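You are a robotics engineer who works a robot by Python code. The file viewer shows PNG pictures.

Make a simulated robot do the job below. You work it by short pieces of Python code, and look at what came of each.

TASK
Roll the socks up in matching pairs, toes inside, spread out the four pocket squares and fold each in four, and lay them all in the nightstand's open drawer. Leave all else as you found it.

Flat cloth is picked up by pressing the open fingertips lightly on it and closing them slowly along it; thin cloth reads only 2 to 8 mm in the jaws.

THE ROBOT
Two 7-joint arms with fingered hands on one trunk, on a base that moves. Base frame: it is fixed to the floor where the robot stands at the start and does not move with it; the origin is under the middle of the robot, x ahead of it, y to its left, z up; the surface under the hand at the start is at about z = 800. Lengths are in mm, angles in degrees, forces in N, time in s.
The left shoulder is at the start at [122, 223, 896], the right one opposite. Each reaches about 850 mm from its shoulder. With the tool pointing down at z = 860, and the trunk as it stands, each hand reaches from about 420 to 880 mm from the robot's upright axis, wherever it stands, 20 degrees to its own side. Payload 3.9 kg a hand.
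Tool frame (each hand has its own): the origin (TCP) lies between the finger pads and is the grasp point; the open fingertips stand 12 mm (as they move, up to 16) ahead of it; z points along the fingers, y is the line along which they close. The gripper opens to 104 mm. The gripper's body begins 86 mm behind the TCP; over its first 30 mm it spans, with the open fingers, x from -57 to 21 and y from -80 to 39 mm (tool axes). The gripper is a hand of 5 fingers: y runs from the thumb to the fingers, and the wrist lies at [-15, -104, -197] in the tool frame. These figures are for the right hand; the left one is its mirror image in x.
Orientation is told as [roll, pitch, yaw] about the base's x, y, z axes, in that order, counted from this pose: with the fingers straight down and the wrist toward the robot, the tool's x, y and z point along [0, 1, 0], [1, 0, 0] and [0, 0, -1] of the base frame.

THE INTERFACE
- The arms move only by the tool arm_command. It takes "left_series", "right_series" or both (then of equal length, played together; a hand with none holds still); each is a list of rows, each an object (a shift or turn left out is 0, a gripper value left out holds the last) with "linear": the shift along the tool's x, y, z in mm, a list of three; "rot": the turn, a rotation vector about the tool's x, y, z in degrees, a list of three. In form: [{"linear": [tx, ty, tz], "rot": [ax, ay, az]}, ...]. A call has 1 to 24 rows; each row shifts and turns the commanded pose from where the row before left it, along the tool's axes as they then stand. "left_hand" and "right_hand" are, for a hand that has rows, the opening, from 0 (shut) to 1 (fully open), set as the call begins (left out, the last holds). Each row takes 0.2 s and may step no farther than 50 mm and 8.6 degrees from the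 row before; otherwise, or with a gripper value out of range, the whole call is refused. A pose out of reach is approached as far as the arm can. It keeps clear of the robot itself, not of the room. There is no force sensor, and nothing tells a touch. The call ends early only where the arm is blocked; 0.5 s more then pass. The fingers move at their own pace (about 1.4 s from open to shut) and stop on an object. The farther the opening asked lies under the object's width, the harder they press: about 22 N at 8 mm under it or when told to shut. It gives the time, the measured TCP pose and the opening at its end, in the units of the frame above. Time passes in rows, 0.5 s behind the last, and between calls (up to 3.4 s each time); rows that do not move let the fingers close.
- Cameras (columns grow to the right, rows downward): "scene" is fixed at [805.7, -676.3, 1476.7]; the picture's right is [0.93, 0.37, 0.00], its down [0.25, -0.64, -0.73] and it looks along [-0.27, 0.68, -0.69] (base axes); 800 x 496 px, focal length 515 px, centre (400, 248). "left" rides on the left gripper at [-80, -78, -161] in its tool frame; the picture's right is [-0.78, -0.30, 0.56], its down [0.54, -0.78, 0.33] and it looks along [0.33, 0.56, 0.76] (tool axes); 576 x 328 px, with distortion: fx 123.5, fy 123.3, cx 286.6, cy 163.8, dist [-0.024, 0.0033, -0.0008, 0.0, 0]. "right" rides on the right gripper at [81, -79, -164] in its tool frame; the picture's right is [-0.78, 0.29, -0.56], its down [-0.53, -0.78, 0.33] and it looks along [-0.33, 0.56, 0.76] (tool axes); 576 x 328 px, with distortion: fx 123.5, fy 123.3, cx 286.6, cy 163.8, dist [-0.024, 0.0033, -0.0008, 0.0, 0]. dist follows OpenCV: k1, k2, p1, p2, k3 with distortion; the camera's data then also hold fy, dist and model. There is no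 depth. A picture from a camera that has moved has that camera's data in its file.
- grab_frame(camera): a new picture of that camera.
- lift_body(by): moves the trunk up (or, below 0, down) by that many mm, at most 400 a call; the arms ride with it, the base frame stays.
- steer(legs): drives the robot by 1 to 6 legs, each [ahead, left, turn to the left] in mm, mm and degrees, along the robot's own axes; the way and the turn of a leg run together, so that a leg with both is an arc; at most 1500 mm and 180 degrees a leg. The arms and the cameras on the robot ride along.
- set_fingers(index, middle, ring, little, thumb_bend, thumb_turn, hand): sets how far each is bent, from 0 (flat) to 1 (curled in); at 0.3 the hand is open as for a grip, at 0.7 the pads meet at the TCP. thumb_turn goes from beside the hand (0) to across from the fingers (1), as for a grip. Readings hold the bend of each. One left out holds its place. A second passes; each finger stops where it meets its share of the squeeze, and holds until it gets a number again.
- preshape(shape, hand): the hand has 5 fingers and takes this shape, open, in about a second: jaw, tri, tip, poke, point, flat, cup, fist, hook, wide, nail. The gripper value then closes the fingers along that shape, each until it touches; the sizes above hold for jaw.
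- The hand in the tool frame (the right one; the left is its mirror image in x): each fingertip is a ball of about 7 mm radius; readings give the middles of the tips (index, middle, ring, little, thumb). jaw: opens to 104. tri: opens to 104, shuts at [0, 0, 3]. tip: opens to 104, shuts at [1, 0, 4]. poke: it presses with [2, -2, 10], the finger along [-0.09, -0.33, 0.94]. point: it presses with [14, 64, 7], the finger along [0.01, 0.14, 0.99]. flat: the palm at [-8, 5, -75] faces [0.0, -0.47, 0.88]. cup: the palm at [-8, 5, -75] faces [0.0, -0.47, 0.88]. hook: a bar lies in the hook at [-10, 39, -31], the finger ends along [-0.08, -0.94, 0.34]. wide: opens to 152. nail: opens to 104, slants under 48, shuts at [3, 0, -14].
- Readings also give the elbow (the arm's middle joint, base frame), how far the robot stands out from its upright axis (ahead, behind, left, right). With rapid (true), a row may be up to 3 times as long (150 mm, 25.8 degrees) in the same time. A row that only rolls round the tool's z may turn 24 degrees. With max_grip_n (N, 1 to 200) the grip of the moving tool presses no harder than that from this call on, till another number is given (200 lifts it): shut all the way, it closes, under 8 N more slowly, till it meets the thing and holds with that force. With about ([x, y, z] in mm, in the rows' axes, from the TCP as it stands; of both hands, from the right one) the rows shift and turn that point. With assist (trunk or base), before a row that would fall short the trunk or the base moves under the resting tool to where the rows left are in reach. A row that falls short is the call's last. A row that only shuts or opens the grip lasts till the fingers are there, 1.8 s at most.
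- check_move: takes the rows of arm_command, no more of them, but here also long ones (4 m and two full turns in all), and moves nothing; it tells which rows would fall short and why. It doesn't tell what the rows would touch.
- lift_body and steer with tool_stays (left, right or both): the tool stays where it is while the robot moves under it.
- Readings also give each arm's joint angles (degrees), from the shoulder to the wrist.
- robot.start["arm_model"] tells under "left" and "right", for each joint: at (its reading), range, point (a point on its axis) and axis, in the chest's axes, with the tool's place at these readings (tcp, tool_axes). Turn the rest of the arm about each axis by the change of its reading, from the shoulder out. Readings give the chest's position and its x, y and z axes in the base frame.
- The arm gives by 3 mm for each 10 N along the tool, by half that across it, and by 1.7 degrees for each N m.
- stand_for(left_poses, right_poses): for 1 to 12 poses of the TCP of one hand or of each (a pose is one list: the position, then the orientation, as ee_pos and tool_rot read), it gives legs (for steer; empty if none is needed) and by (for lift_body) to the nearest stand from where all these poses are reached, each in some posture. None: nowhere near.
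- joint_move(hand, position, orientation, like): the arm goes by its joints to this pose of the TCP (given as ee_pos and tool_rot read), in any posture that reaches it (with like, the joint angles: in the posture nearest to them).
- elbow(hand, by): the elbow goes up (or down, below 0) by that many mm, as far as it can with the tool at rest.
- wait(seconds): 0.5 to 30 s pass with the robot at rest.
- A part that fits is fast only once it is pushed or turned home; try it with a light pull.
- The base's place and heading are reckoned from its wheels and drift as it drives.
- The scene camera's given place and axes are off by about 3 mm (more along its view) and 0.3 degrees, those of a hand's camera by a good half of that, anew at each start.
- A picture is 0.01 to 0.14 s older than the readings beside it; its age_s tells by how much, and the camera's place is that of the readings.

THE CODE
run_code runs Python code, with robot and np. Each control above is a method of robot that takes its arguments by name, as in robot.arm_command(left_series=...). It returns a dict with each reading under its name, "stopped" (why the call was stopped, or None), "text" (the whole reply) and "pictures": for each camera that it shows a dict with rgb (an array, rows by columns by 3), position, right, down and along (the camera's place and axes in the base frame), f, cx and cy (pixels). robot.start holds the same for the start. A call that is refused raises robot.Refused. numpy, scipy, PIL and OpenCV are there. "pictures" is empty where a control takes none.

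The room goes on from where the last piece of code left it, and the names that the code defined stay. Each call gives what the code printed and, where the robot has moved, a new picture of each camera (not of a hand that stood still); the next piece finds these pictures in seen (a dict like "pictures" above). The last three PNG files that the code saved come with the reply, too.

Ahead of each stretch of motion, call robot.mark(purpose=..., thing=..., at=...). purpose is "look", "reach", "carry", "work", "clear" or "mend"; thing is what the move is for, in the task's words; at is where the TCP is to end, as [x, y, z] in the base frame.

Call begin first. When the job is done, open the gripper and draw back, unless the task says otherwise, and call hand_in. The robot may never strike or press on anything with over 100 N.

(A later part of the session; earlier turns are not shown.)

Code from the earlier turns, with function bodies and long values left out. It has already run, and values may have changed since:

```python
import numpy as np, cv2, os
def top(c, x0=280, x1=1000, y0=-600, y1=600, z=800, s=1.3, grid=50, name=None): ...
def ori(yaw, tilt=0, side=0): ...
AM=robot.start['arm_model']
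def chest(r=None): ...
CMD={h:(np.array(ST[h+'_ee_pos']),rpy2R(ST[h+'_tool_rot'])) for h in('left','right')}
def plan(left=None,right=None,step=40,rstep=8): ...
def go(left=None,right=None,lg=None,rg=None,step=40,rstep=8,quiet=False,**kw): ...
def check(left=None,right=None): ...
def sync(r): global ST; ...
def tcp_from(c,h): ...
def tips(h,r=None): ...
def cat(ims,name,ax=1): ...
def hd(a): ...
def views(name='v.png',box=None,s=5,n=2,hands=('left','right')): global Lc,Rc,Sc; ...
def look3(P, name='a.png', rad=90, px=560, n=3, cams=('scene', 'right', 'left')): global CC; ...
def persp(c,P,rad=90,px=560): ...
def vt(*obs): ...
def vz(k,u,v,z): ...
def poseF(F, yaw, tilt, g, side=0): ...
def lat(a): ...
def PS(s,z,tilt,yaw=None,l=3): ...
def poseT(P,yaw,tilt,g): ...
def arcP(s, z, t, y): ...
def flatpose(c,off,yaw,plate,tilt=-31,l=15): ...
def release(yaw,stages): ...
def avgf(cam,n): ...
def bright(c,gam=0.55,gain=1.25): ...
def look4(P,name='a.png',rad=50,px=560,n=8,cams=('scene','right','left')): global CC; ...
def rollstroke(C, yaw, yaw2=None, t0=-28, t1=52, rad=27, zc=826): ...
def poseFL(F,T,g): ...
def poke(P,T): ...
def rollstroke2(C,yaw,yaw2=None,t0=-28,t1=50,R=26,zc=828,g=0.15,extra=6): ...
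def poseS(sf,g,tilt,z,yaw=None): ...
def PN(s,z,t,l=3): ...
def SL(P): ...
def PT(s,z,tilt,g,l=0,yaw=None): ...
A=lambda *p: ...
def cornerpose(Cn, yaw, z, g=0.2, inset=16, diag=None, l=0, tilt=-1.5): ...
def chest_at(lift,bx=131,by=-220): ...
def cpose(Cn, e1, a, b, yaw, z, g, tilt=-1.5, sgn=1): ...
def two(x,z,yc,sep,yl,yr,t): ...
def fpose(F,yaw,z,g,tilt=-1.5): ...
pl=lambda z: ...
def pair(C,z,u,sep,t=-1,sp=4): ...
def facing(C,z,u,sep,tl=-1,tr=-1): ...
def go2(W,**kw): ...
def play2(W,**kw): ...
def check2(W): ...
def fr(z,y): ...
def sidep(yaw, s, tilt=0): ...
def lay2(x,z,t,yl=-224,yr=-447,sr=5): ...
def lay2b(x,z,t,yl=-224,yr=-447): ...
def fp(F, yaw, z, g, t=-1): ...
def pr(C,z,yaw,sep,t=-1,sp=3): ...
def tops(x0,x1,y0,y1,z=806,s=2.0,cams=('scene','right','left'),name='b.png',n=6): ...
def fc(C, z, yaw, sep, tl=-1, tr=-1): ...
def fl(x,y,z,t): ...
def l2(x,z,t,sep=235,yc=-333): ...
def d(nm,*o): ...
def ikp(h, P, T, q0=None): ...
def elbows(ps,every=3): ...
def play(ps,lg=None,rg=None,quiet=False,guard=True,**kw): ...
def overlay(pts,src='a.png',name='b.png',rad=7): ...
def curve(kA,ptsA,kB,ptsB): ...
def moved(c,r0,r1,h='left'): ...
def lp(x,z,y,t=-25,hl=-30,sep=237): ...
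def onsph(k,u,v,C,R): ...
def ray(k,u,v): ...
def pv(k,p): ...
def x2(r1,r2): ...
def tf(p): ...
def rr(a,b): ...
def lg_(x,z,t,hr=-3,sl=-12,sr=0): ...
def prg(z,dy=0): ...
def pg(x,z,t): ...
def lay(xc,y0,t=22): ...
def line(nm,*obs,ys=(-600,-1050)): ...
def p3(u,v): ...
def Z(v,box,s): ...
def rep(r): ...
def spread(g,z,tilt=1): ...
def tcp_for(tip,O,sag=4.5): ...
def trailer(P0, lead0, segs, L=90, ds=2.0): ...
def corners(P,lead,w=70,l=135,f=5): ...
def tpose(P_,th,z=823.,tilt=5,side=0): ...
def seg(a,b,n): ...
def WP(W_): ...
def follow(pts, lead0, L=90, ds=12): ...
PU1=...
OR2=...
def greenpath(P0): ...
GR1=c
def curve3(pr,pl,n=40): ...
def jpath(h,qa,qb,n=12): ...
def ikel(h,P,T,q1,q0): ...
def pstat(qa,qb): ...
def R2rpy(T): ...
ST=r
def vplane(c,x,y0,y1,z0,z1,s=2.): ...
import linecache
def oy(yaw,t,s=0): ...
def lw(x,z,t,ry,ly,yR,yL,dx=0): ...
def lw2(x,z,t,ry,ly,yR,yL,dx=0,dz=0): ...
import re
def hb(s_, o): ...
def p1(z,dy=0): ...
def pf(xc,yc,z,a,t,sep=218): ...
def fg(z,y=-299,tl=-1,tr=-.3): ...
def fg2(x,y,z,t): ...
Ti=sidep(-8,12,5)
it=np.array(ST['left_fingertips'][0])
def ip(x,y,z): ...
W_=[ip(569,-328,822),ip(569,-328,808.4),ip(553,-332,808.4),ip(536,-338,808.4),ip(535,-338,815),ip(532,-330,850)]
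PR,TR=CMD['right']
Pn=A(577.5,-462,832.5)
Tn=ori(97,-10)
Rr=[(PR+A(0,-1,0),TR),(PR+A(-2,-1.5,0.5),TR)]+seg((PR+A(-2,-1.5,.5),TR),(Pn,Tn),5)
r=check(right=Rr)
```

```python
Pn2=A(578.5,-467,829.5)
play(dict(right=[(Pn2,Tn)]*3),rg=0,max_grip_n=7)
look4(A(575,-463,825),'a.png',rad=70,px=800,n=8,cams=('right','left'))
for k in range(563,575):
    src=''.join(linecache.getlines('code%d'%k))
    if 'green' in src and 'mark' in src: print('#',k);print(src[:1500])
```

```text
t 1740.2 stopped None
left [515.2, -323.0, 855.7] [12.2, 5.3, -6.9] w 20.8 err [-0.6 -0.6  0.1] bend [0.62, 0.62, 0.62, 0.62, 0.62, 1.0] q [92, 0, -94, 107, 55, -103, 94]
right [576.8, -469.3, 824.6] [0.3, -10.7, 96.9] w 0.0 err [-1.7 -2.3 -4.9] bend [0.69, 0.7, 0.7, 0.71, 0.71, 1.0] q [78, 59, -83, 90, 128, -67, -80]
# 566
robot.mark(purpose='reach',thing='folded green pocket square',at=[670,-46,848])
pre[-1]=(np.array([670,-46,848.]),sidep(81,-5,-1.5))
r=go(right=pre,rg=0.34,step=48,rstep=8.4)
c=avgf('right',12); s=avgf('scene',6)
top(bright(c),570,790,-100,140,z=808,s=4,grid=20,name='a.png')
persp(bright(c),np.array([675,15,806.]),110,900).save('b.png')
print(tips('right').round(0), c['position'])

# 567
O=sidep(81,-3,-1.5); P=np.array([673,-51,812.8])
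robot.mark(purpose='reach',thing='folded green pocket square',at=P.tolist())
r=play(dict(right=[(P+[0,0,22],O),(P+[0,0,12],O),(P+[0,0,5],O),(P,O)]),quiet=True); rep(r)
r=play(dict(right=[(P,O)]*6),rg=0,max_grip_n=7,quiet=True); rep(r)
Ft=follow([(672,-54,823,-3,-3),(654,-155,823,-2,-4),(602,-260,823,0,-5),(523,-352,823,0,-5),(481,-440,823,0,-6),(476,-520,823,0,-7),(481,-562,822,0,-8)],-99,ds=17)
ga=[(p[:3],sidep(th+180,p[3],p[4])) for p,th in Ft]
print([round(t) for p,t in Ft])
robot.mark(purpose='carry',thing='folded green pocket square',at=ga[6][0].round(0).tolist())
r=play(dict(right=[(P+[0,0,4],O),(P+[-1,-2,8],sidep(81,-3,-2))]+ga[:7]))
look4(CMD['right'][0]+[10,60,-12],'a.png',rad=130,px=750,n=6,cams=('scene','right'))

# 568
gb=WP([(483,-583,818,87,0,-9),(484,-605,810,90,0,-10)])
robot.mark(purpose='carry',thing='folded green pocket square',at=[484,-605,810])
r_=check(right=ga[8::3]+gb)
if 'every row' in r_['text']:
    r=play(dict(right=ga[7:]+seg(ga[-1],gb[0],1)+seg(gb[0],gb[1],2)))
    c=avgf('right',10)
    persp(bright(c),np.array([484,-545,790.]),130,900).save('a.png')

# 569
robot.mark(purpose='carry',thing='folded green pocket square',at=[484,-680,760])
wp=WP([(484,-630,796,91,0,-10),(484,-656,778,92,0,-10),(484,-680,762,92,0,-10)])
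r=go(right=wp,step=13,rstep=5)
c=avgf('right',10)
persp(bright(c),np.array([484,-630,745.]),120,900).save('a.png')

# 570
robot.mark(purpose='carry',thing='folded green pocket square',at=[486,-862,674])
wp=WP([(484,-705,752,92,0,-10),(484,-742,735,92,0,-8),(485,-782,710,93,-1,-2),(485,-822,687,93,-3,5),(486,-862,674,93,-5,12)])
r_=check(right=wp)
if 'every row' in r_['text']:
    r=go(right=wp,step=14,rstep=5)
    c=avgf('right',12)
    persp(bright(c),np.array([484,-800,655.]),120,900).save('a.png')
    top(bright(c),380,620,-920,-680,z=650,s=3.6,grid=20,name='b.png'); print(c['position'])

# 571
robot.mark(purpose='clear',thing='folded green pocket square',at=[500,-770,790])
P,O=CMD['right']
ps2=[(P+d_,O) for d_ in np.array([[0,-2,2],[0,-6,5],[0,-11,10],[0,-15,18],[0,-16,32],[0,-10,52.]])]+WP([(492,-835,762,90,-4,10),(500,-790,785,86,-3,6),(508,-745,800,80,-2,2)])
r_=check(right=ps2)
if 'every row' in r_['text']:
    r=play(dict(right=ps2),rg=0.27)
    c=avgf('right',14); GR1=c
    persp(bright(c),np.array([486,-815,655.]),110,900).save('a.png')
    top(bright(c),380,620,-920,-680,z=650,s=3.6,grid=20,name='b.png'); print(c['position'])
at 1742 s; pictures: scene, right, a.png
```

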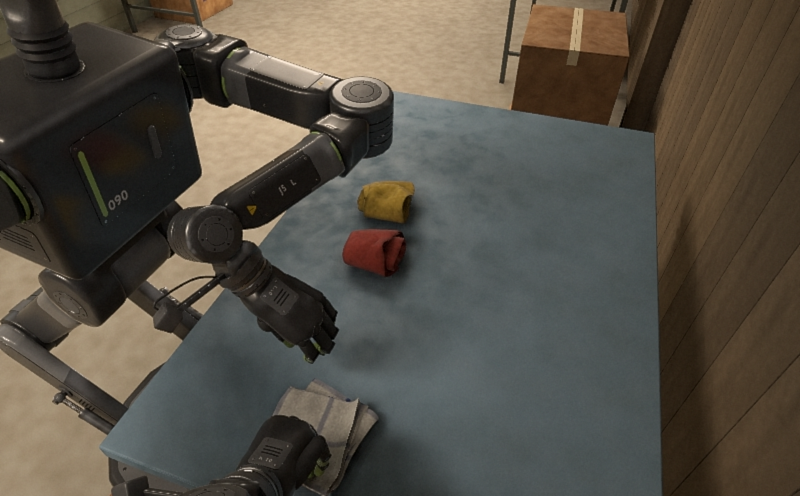

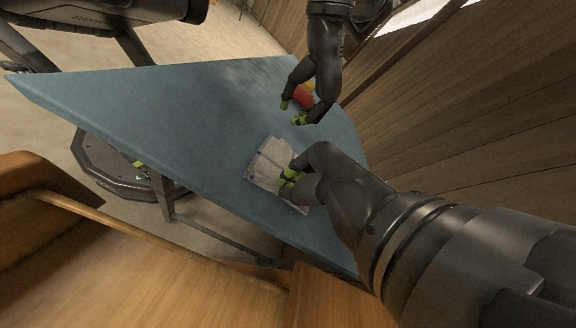

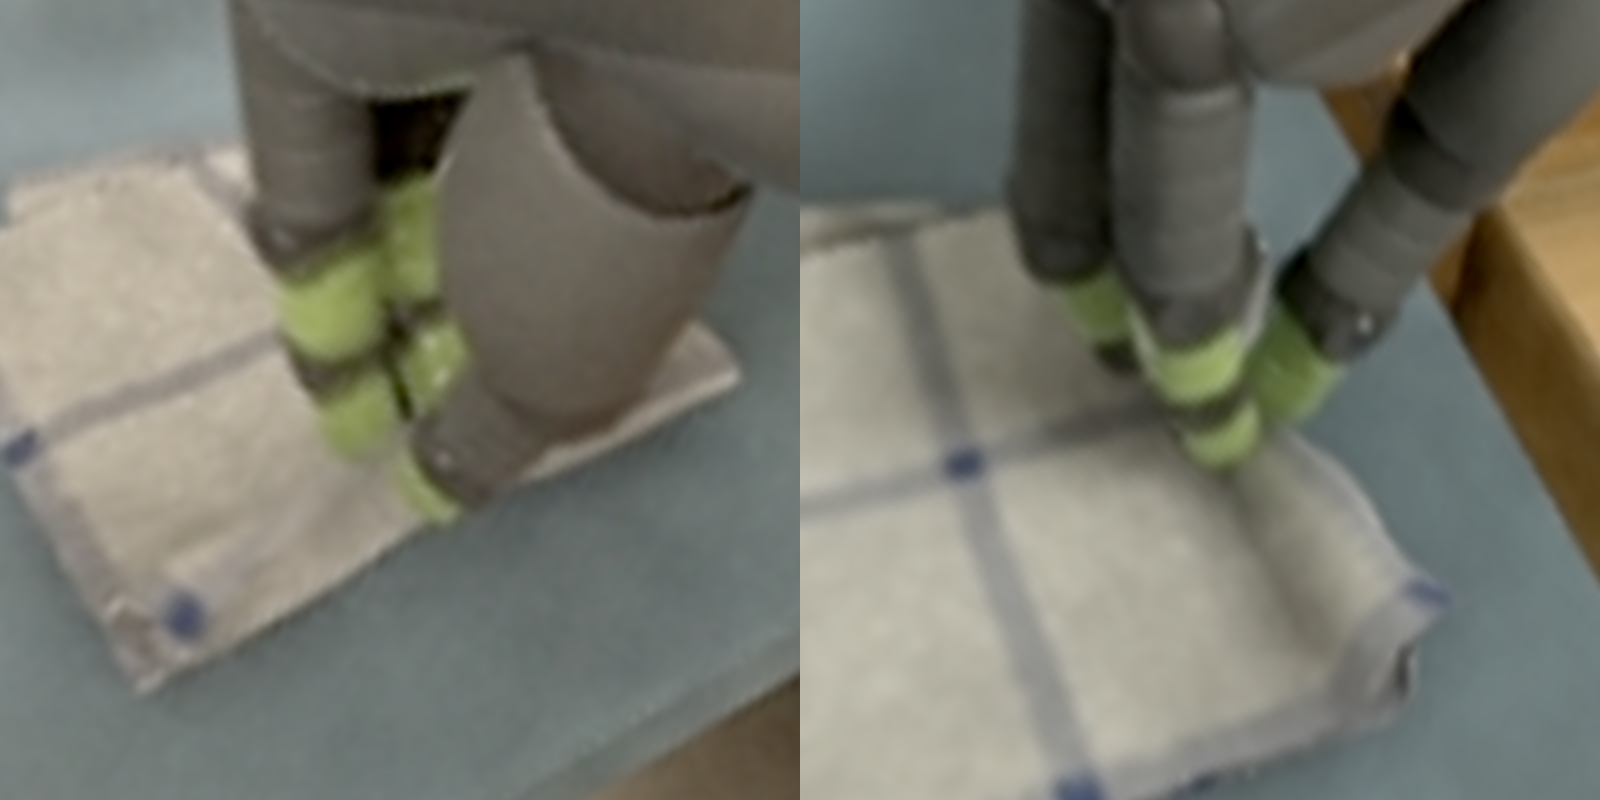

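```python
wp=WP([(580,-490,828,96,0,-18),(581,-530,826,94,0,-22),(582,-562,823,93,0,-22),(582,-583,818,92,0,-20),(583,-605,811,92,0,-18)])
r=check(right=wp); print(elbows(plan(right=wp)))
if 'every row' in r['text']:
    robot.mark(purpose='carry',thing='folded grey pocket square',at=[583,-605,811])
    go(right=wp,step=14,rstep=5,max_grip_n=7)
    look4(A(580,-550,800),'a.png',rad=110,px=800,n=10,cams=('right','left'))
```

```text
every row is in reach
right fingertips at the last pose, as now bent (base frame): [[575.0, -599.0, 803.0], [593.0, -601.0, 801.0], [608.0, -606.0, 805.0], [623.0, -607.0, 817.0], [581.0, -613.0, 799.0]]
{'right': array([[ 327., -730.,  987.],
       [ 307., -733.,  968.],
       [ 302., -745.,  991.]])}
t 1747.9 stopped None
left [515.2, -323.1, 855.6] [12.2, 5.3, -6.9] w 20.8 err [-0.6 -0.7 -0. ] bend [0.62, 0.62, 0.62, 0.62, 0.62, 1.0] q [92, 0, -94, 107, 55, -103, 94]
right [580.9, -607.5, 805.3] [0.2, -18.5, 92.0] w 0.0 err [-2.1 -2.5 -5.7] bend [0.69, 0.7, 0.72, 0.72, 0.7, 1.0] q [72, 65, -81, 68, 142, -82, -102]
at 1750 s; pictures: scene, right, a.png
```

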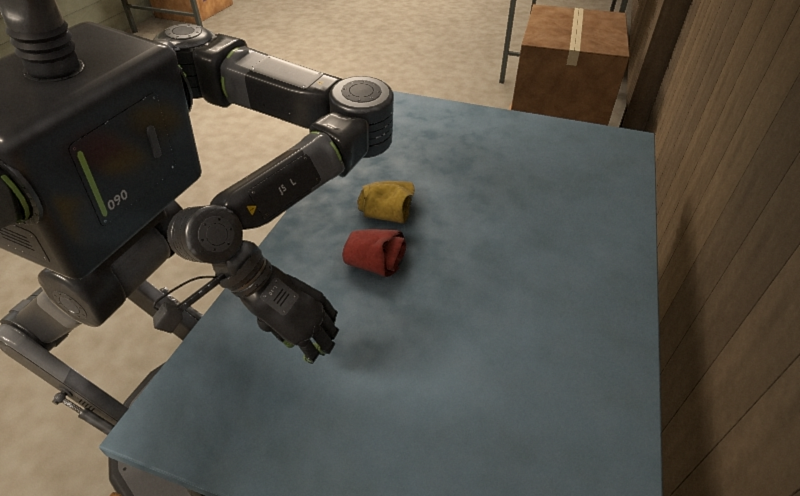

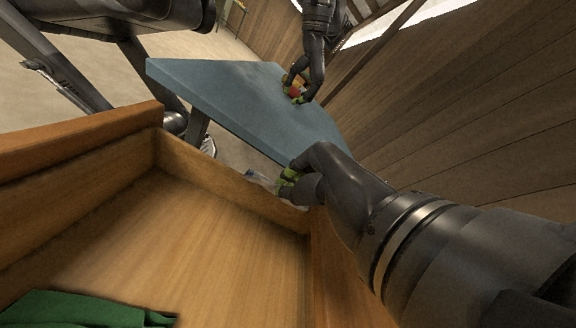

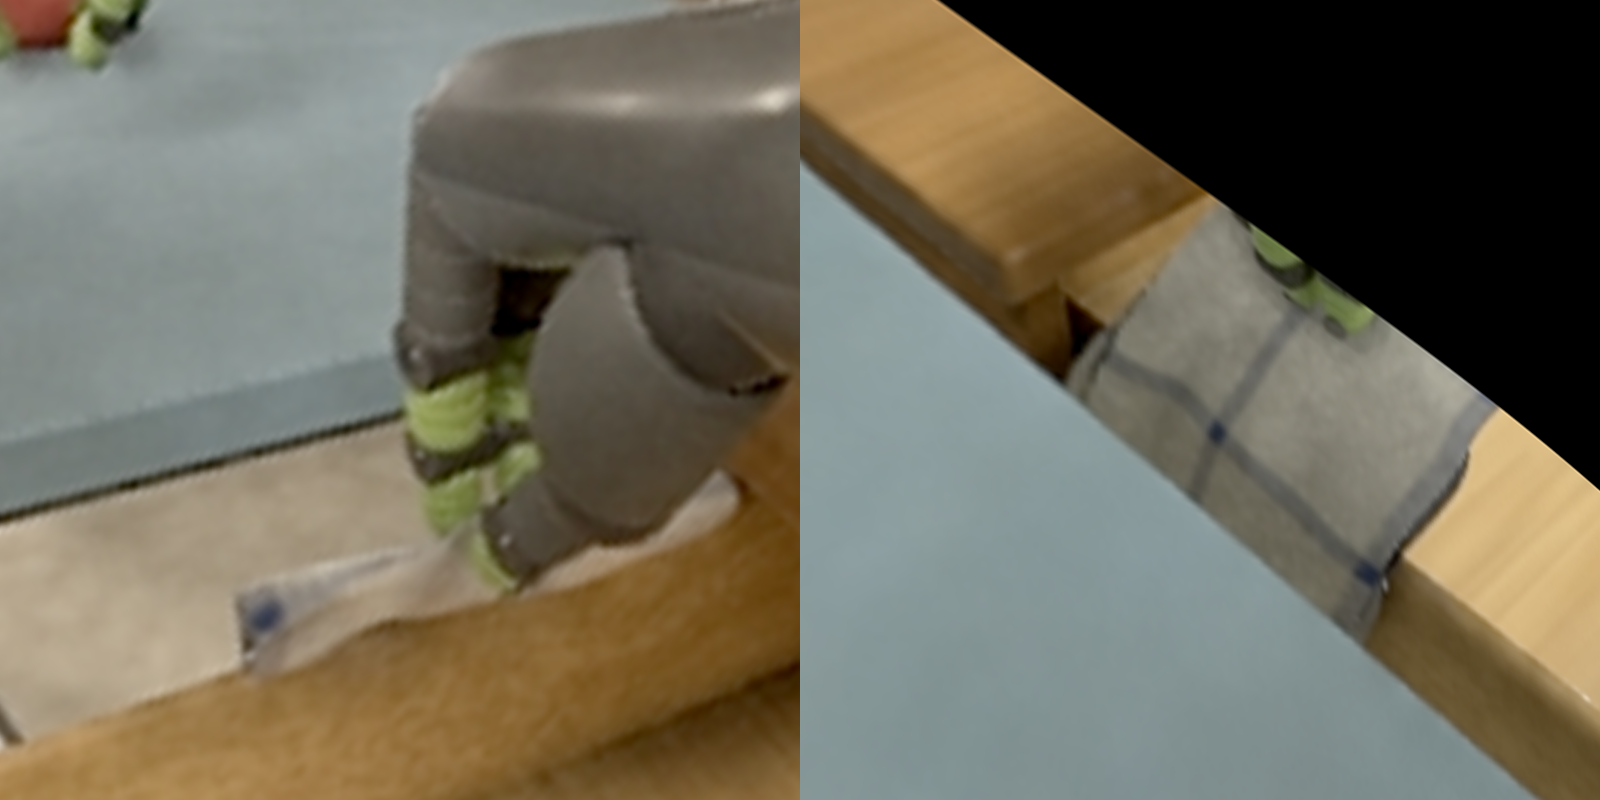

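```python
wp=WP([(585,-630,797,92,0,-15),(588,-656,779,92,-2,-12),(591,-680,763,93,-4,-10)])
wp2=WP([(597,-705,753,95,-8,-10),(610,-742,735,98,-14,-8),(618,-780,711,98,-15,-2),(621,-816,688,96,-15,5),(622,-848,675,94,-14,10)])
r=check(right=wp+wp2); print(elbows(plan(right=wp+wp2)))
if 'every row' in r['text']:
    robot.mark(purpose='carry',thing='folded grey pocket square',at=[622,-848,675])
    go(right=wp,step=13,rstep=5,max_grip_n=7)
    c=avgf('right',10)
    persp(bright(c),np.array([590,-630,745.]),120,900).save('a.png')
    top(bright(c),380,760,-900,-520,z=802,s=2.2,grid=20,name='b.png')
```

```text
right hand would fall short: row 6, 7, 8 (row 6: the arm is stretched; short by 30.0 mm and 4.0 degrees; the last pose is in reach with the trunk moved by -150.0 mm; with assist the robot looks for a place from which the rows are in reach)
right fingertips at the last pose, as now bent (base frame): [[614.0, -844.0, 661.0], [632.0, -845.0, 664.0], [645.0, -848.0, 673.0], [657.0, -843.0, 689.0], [620.0, -857.0, 665.0]]
{'right': array([[ 307., -747., 1003.],
       [ 324., -737.,  999.],
       [ 386., -689.,  999.],
       [ 382., -690.,  993.],
       [ 378., -693.,  991.]])}
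at 1750 s; pictures: scene
```

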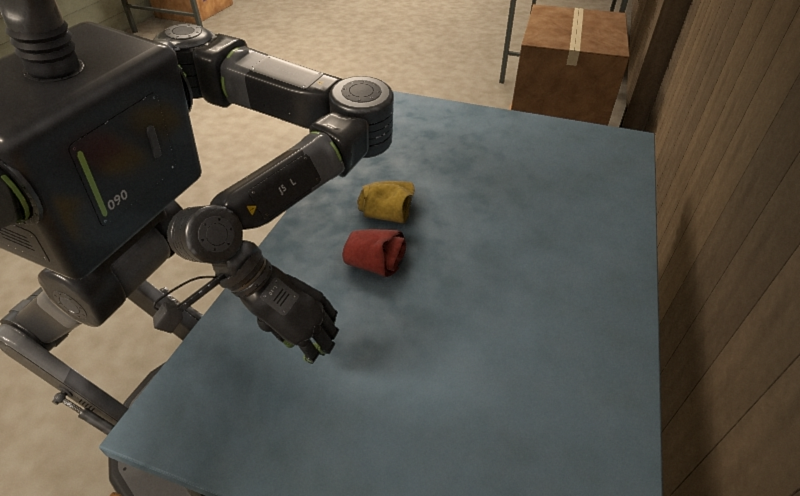

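```python
def dist(P,T):
    w=np.array(P)+T@np.array([-15,-104,-197.]); cp,cR=chest(); sh=cR@np.array(AM['right']['point'][1])+cp
    return round(np.linalg.norm(w-sh))
for P_ in [(620,-835,675),(620,-852,680)]:
    for h_,s_,t_ in [(94,-14,10),(90,-18,15),(88,-20,20),(85,-20,15),(88,-20,25),(80,-20,15),(88,-25,15)]:
        T_=sidep(h_,s_,t_); o=ikp('right',A(*P_),T_); print(P_,(h_,s_,t_),dist(P_,T_),o)
print('green end',dist((486,-862,674),sidep(93,-5,12)))
for nm,c_ in (('PU1',PU1),('GR1',GR1),('OR2',OR2)):
    pass
cat([top(bright(GR1),380,780,-1080,-580,z=650,s=1.8,grid=20),top(bright(PU1),380,780,-1080,-580,z=650,s=1.8,grid=20)],'a.png')
```

```text
(620, -835, 675) (94, -14, 10) 646 (array([  66.,   45.,  -53.,    7.,  100.,  -82., -146.]), 5.5, 2.3, array([ 380., -690.,  990.]))
(620, -835, 675) (90, -18, 15) 617 (array([  55.,   55.,  -51.,   32.,  104.,  -71., -132.]), 0.0, 0.0, array([ 325., -728.,  978.]))
(620, -835, 675) (88, -20, 20) 596 (array([  51.,   61.,  -54.,   46.,  104.,  -61., -122.]), 0.0, 0.0, array([ 295., -746.,  984.]))
(620, -835, 675) (85, -20, 15) 607 (array([  50.,   58.,  -48.,   39.,  105.,  -66., -125.]), 0.0, 0.0, array([ 303., -738.,  976.]))
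(620, -835, 675) (88, -20, 25) 583 (array([  54.,   64.,  -64.,   53.,  103.,  -54., -114.]), 0.0, 0.0, array([ 289., -754.,  998.]))
(620, -835, 675) (80, -20, 15) 600 (array([  49.,   60.,  -49.,   43.,  106.,  -62., -119.]), 0.0, 0.0, array([ 295., -744.,  978.]))
(620, -835, 675) (88, -25, 15) 601 (array([  44.,   59.,  -39.,   43.,  104.,  -64., -130.]), 0.0, 0.0, array([ 286., -742.,  966.]))
(620, -852, 680) (94, -14, 10) 656 (array([  66.,   46.,  -52.,    7.,   99.,  -81., -147.]), 9.4, 4.0, array([ 377., -695.,  993.]))
(620, -852, 680) (90, -18, 15) 627 (array([  60.,   52.,  -52.,   21.,  103.,  -75., -138.]), 0.0, 0.0, array([ 346., -716.,  984.]))
(620, -852, 680) (88, -20, 20) 606 (array([  53.,   59.,  -53.,   40.,  104.,  -64., -126.]), 0.0, 0.0, array([ 304., -742.,  984.]))
(620, -852, 680) (85, -20, 15) 617 (array([  54.,   56.,  -48.,   32.,  104.,  -69., -130.]), 0.0, 0.0, array([ 317., -732.,  979.]))
(620, -852, 680) (88, -20, 25) 592 (array([  54.,   62.,  -61.,   48.,  103.,  -57., -118.]), 0.0, 0.0, array([ 294., -751.,  996.]))
(620, -852, 680) (80, -20, 15) 610 (array([  52.,   58.,  -49.,   37.,  105.,  -65., -123.]), 0.0, 0.0, array([ 305., -739.,  979.]))
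(620, -852, 680) (88, -25, 15) 611 (array([  47.,   57.,  -39.,   37.,  104.,  -67., -134.]), 0.0, 0.0, array([ 298., -738.,  969.]))
green end 595
at 1750 s; pictures: a.png
```

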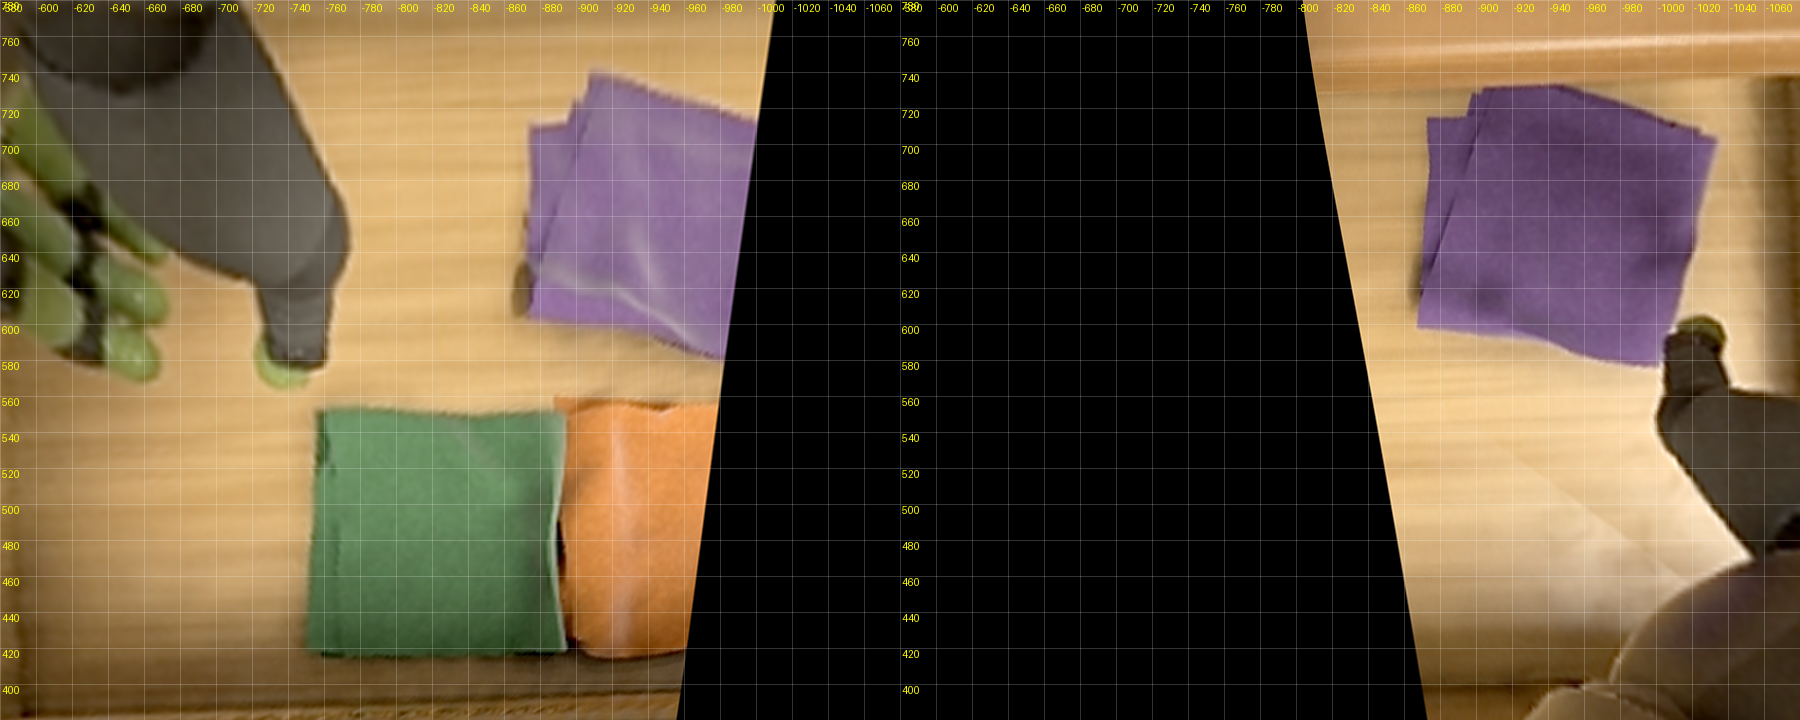

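```python
wp2=WP([(597,-705,753,94,-9,-9),(610,-742,735,94,-16,-3),(618,-778,711,92,-19,6),(621,-812,688,90,-20,13),(622,-845,675,88,-20,19)])
r=check(right=wp+wp2+WP([(622,-862,690,88,-20,21)])); print(elbows(plan(right=wp+wp2)))
if 'every row' in r['text']:
    robot.mark(purpose='carry',thing='folded grey pocket square',at=[622,-845,675])
    go(right=wp,step=13,rstep=5,max_grip_n=7)
    c=avgf('right',10)
    persp(bright(c),np.array([590,-630,745.]),120,900).save('a.png')
```

```text
every row is in reach
right fingertips at the last pose, as now bent (base frame): [[616.0, -859.0, 674.0], [633.0, -862.0, 680.0], [645.0, -865.0, 691.0], [655.0, -859.0, 707.0], [619.0, -871.0, 681.0]]
{'right': array([[ 307., -747., 1003.],
       [ 314., -741.,  997.],
       [ 303., -741.,  982.],
       [ 298., -737.,  967.],
       [ 305., -732.,  964.]])}
t 1752.5 stopped None
left [515.2, -323.0, 855.7] [12.2, 5.3, -6.9] w 20.8 err [-0.6 -0.6  0.1] bend [0.62, 0.62, 0.62, 0.62, 0.62, 1.0] q [92, 0, -94, 107, 55, -103, 94]
right [588.9, -682.2, 756.9] [-3.7, -10.5, 93.6] w 0.0 err [-2.1 -2.2 -6.1] bend [0.69, 0.7, 0.72, 0.72, 0.7, 1.0] q [70, 62, -80, 53, 135, -85, -115]
at 1754 s; pictures: scene, right, a.png
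```

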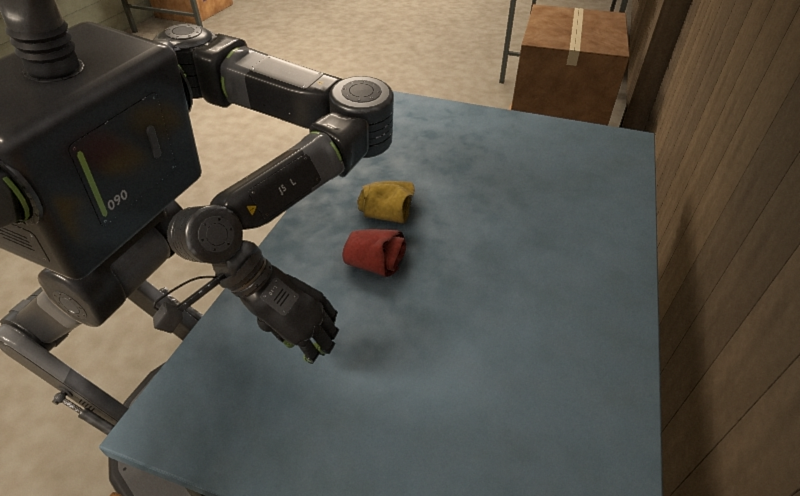

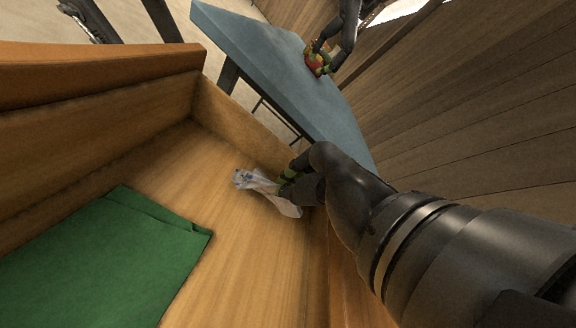

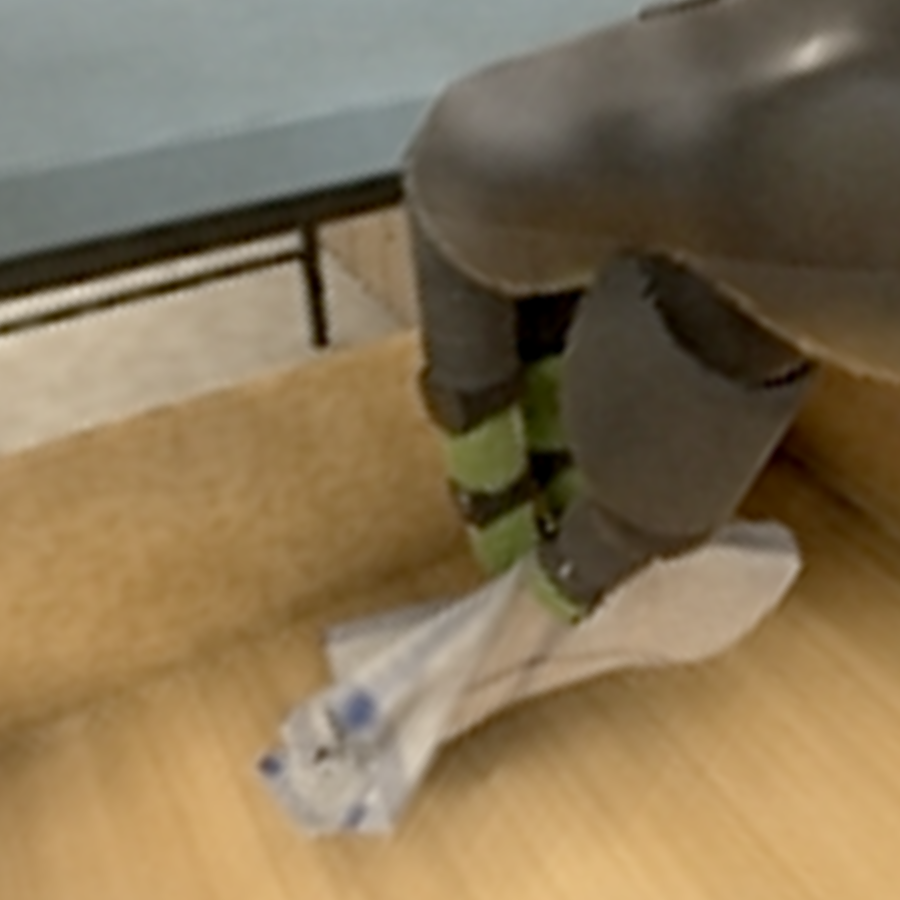

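```python
wp2=WP([(599,-708,751,94,-9,-9),(611,-745,733,94,-16,-3),(618,-780,710,92,-19,6),(621,-813,688,90,-20,13),(622,-845,675,88,-20,19)])
go(right=wp2,step=13,rstep=5,max_grip_n=7)
c=avgf('right',12)
persp(bright(c),np.array([615,-790,655.]),110,900).save('a.png')
top(bright(c),500,760,-920,-660,z=651,s=3.4,grid=20,name='b.png'); print(c['position'])
```

```text
t 1757.5 stopped None
left [515.2, -323.0, 855.7] [12.2, 5.3, -6.9] w 20.8 err [-0.6 -0.6  0.1] bend [0.62, 0.62, 0.62, 0.62, 0.62, 1.0] q [92, 0, -94, 107, 55, -103, 94]
right [618.5, -846.5, 667.1] [-20.6, 17.3, 81.5] w 0.0 err [-3.5 -1.5 -7.9] bend [0.69, 0.7, 0.72, 0.72, 0.7, 1.0] q [62, 60, -80, 38, 125, -58, -131]
[ 480.6 -863.6  808.7]
at 1758 s; pictures: scene, right, a.png, b.png
```

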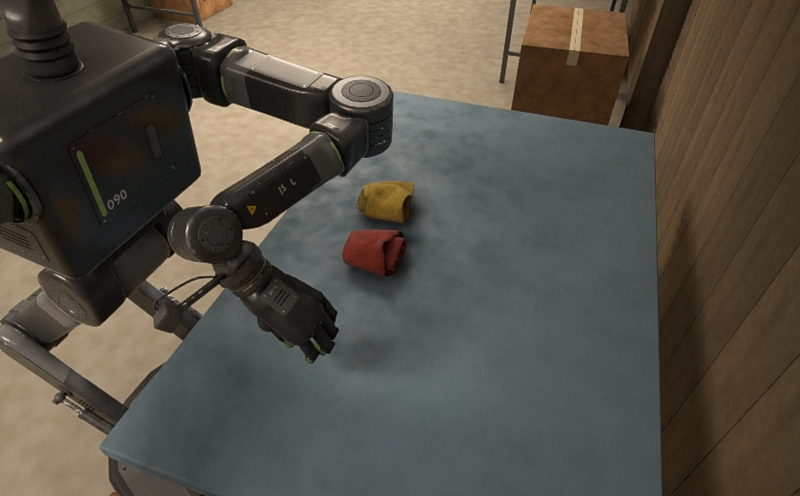

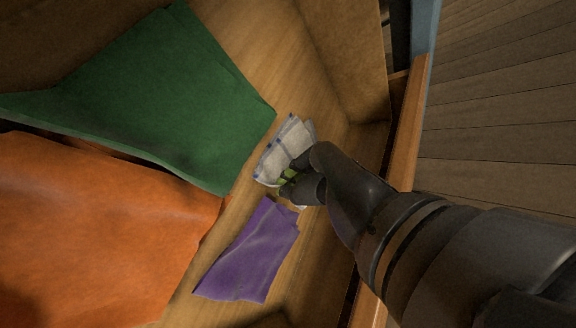

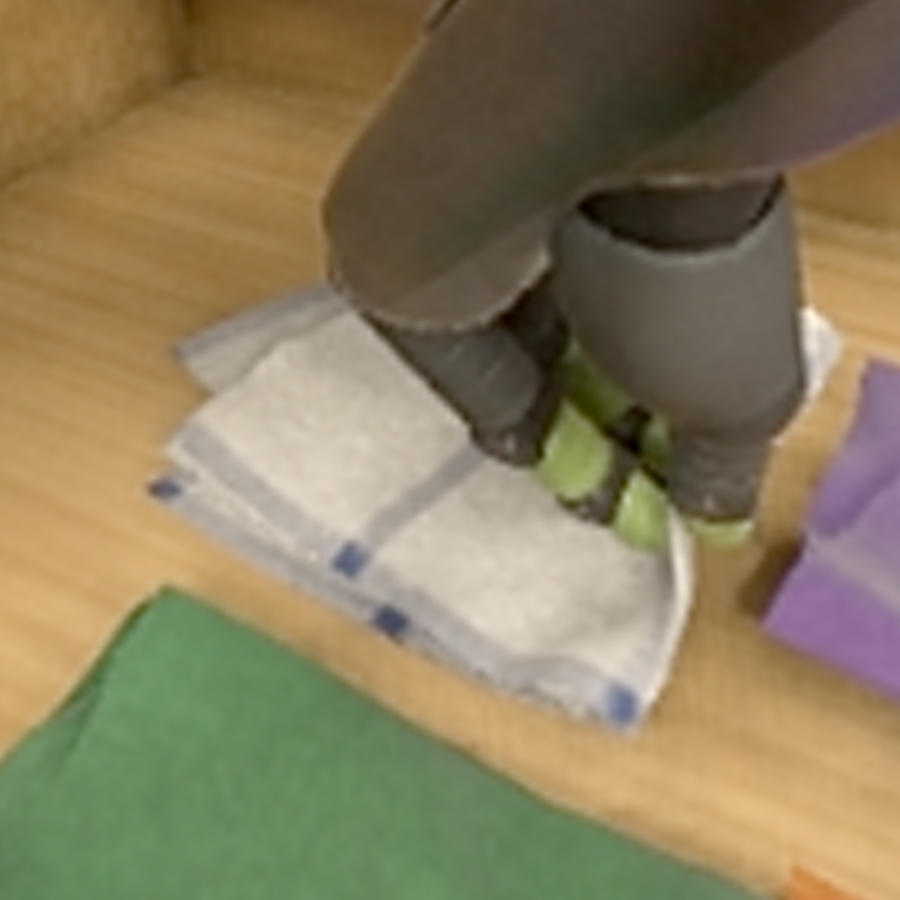

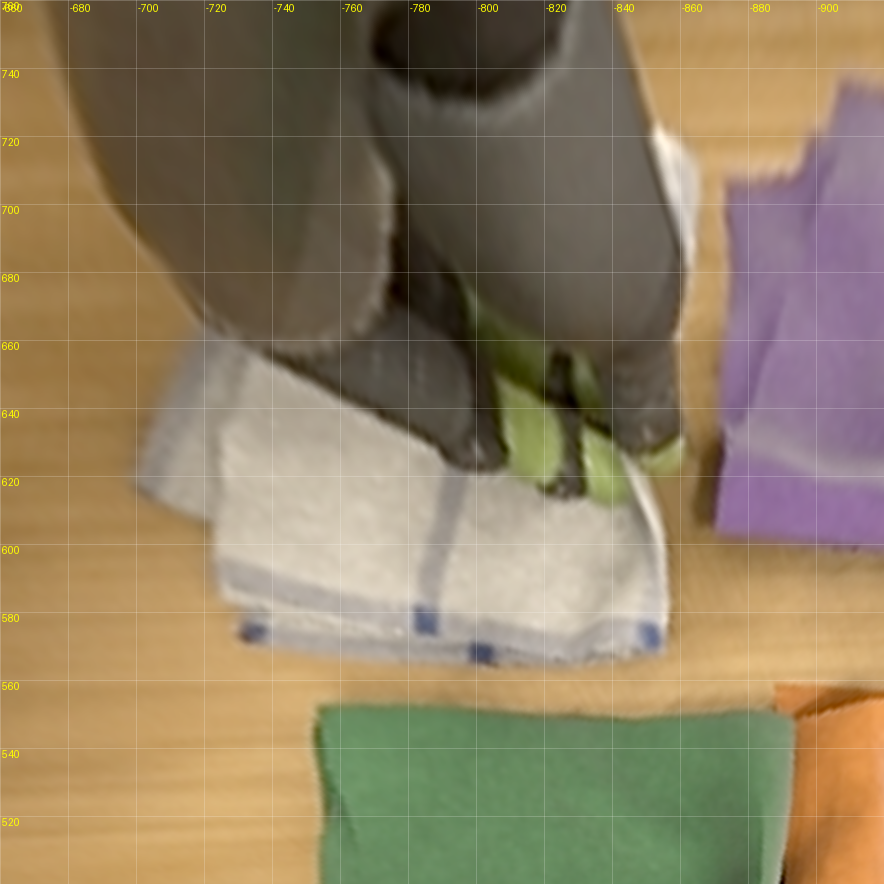

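```python
P,O=CMD['right']
ps2=[(P+d_,O) for d_ in np.array([[0,-2,2],[0,-6,5],[0,-11,10],[-1,-15,18],[-4,-16,32],[-10,-10,52.]])]+WP([(600,-830,760,88,-17,16),(590,-790,790,87,-13,12),(580,-748,815,86,-9,7),(570,-705,840,86,-5,2)])
r_=check(right=ps2)
if 'every row' in r_['text']:
    robot.mark(purpose='clear',thing='folded grey pocket square',at=[570,-705,840])
    ps3=plan(right=ps2,step=49,rstep=8.4)
    r=play(ps3,rg=0.27,max_grip_n=7)
    c=avgf('right',14); GY1=c
    persp(bright(c),np.array([625,-790,655.]),110,900).save('a.png')
    top(bright(c),380,760,-920,-560,z=650,s=2.6,grid=20,name='b.png'); print(c['position'])
```

```text
every row is in reach
right fingertips at the last pose, as now bent (base frame): [[563.0, -700.0, 828.0], [580.0, -704.0, 829.0], [595.0, -709.0, 835.0], [609.0, -708.0, 849.0], [567.0, -714.0, 830.0]]
t 1760.8 stopped None
left [515.2, -323.1, 855.7] [12.2, 5.3, -6.9] w 20.8 err [-0.6 -0.7  0.1] bend [0.62, 0.62, 0.62, 0.62, 0.62, 1.0] q [92, 0, -94, 107, 55, -103, 93]
right [567.4, -707.5, 833.9] [-4.6, 1.6, 85.9] w 27.1 err [-2.6 -2.5 -6.1] bend [0.59, 0.59, 0.59, 0.59, 0.6, 1.0] q [82, 76, -83, 76, 124, -78, -95]
[ 468.5 -774.   991.9]
at 1761 s; pictures: scene, right, a.png, b.png
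```

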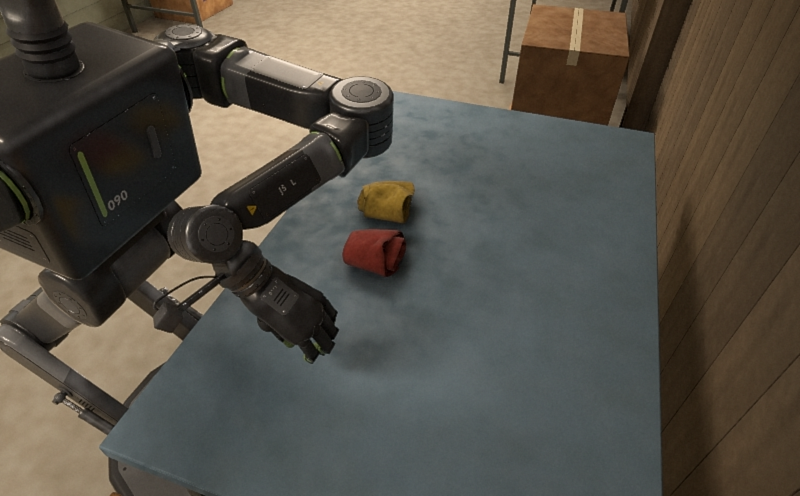

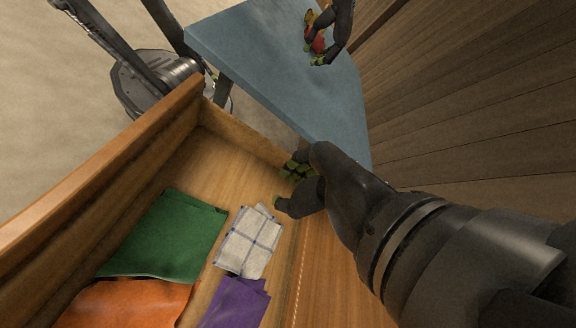

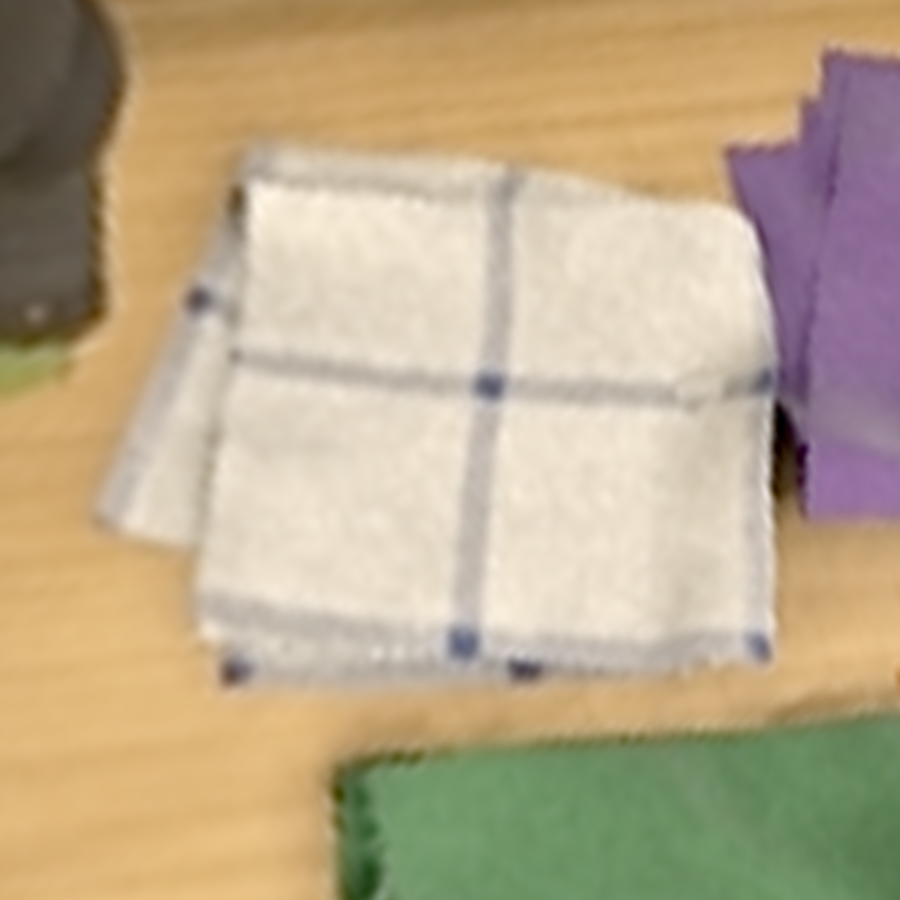

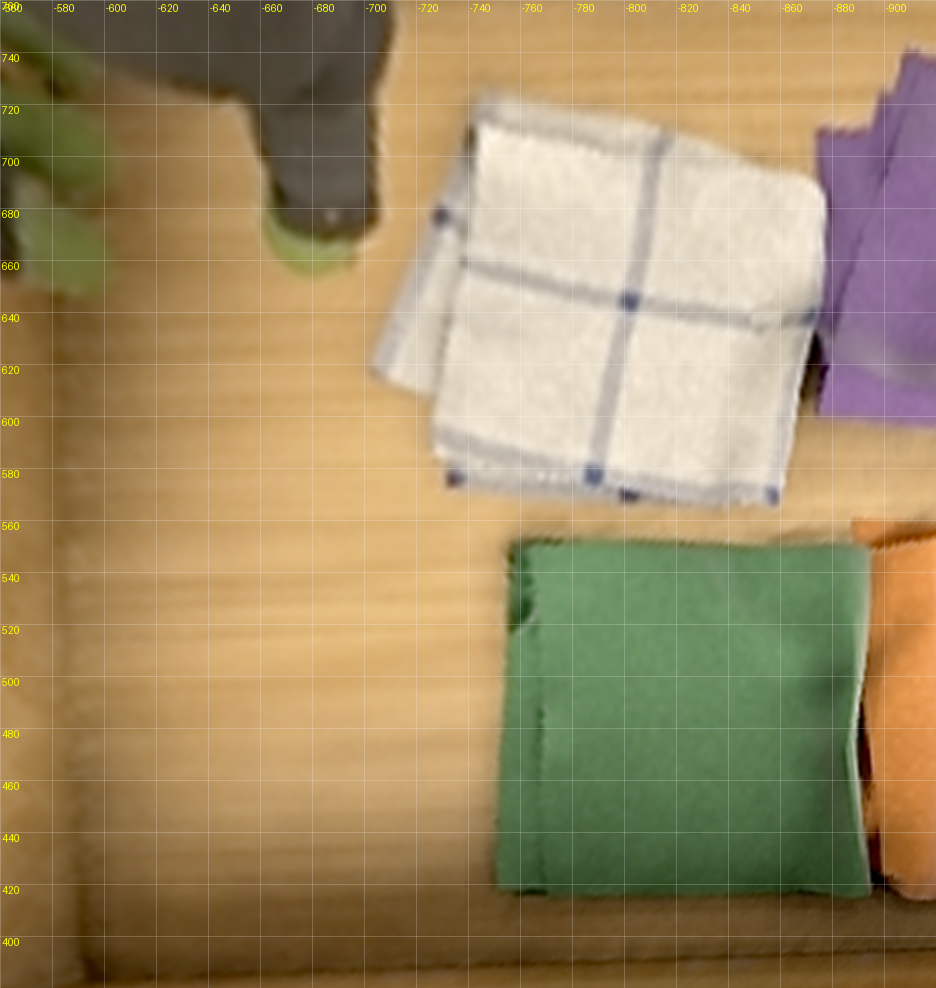

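```python
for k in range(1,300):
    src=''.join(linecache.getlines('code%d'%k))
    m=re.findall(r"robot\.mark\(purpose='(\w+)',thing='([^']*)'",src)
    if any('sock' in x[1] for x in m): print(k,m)
look4(A(515,-60,825),'a.png',rad=90,px=800,n=12,cams=('scene','left'))
look4(A(480,85,825),'b.png',rad=90,px=800,n=12,cams=('scene','left'))
```

```text
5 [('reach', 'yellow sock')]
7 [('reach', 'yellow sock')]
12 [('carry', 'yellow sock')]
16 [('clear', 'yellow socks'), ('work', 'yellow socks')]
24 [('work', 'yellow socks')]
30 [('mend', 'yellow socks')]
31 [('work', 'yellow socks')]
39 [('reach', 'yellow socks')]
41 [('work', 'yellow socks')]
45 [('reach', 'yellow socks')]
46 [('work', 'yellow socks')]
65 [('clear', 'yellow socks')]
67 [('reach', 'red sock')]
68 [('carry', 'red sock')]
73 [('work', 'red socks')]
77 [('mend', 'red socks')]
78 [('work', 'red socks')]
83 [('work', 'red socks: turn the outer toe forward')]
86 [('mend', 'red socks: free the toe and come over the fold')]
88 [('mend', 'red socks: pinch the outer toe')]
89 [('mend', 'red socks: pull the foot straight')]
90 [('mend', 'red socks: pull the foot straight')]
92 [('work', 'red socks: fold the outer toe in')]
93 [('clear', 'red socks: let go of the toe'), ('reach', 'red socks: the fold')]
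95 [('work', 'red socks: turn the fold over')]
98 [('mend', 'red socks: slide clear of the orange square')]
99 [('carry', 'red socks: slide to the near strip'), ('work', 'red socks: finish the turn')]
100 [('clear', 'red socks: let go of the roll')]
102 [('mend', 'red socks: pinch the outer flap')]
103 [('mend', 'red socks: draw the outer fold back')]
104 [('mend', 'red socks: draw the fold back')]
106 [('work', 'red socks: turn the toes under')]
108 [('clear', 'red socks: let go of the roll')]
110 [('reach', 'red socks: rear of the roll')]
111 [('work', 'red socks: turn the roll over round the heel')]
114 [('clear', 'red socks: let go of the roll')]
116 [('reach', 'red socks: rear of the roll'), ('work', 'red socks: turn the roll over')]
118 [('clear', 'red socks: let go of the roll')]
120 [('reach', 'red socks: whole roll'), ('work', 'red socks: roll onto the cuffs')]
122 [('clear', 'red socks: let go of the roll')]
at 1761 s; pictures: a.png, b.png
```

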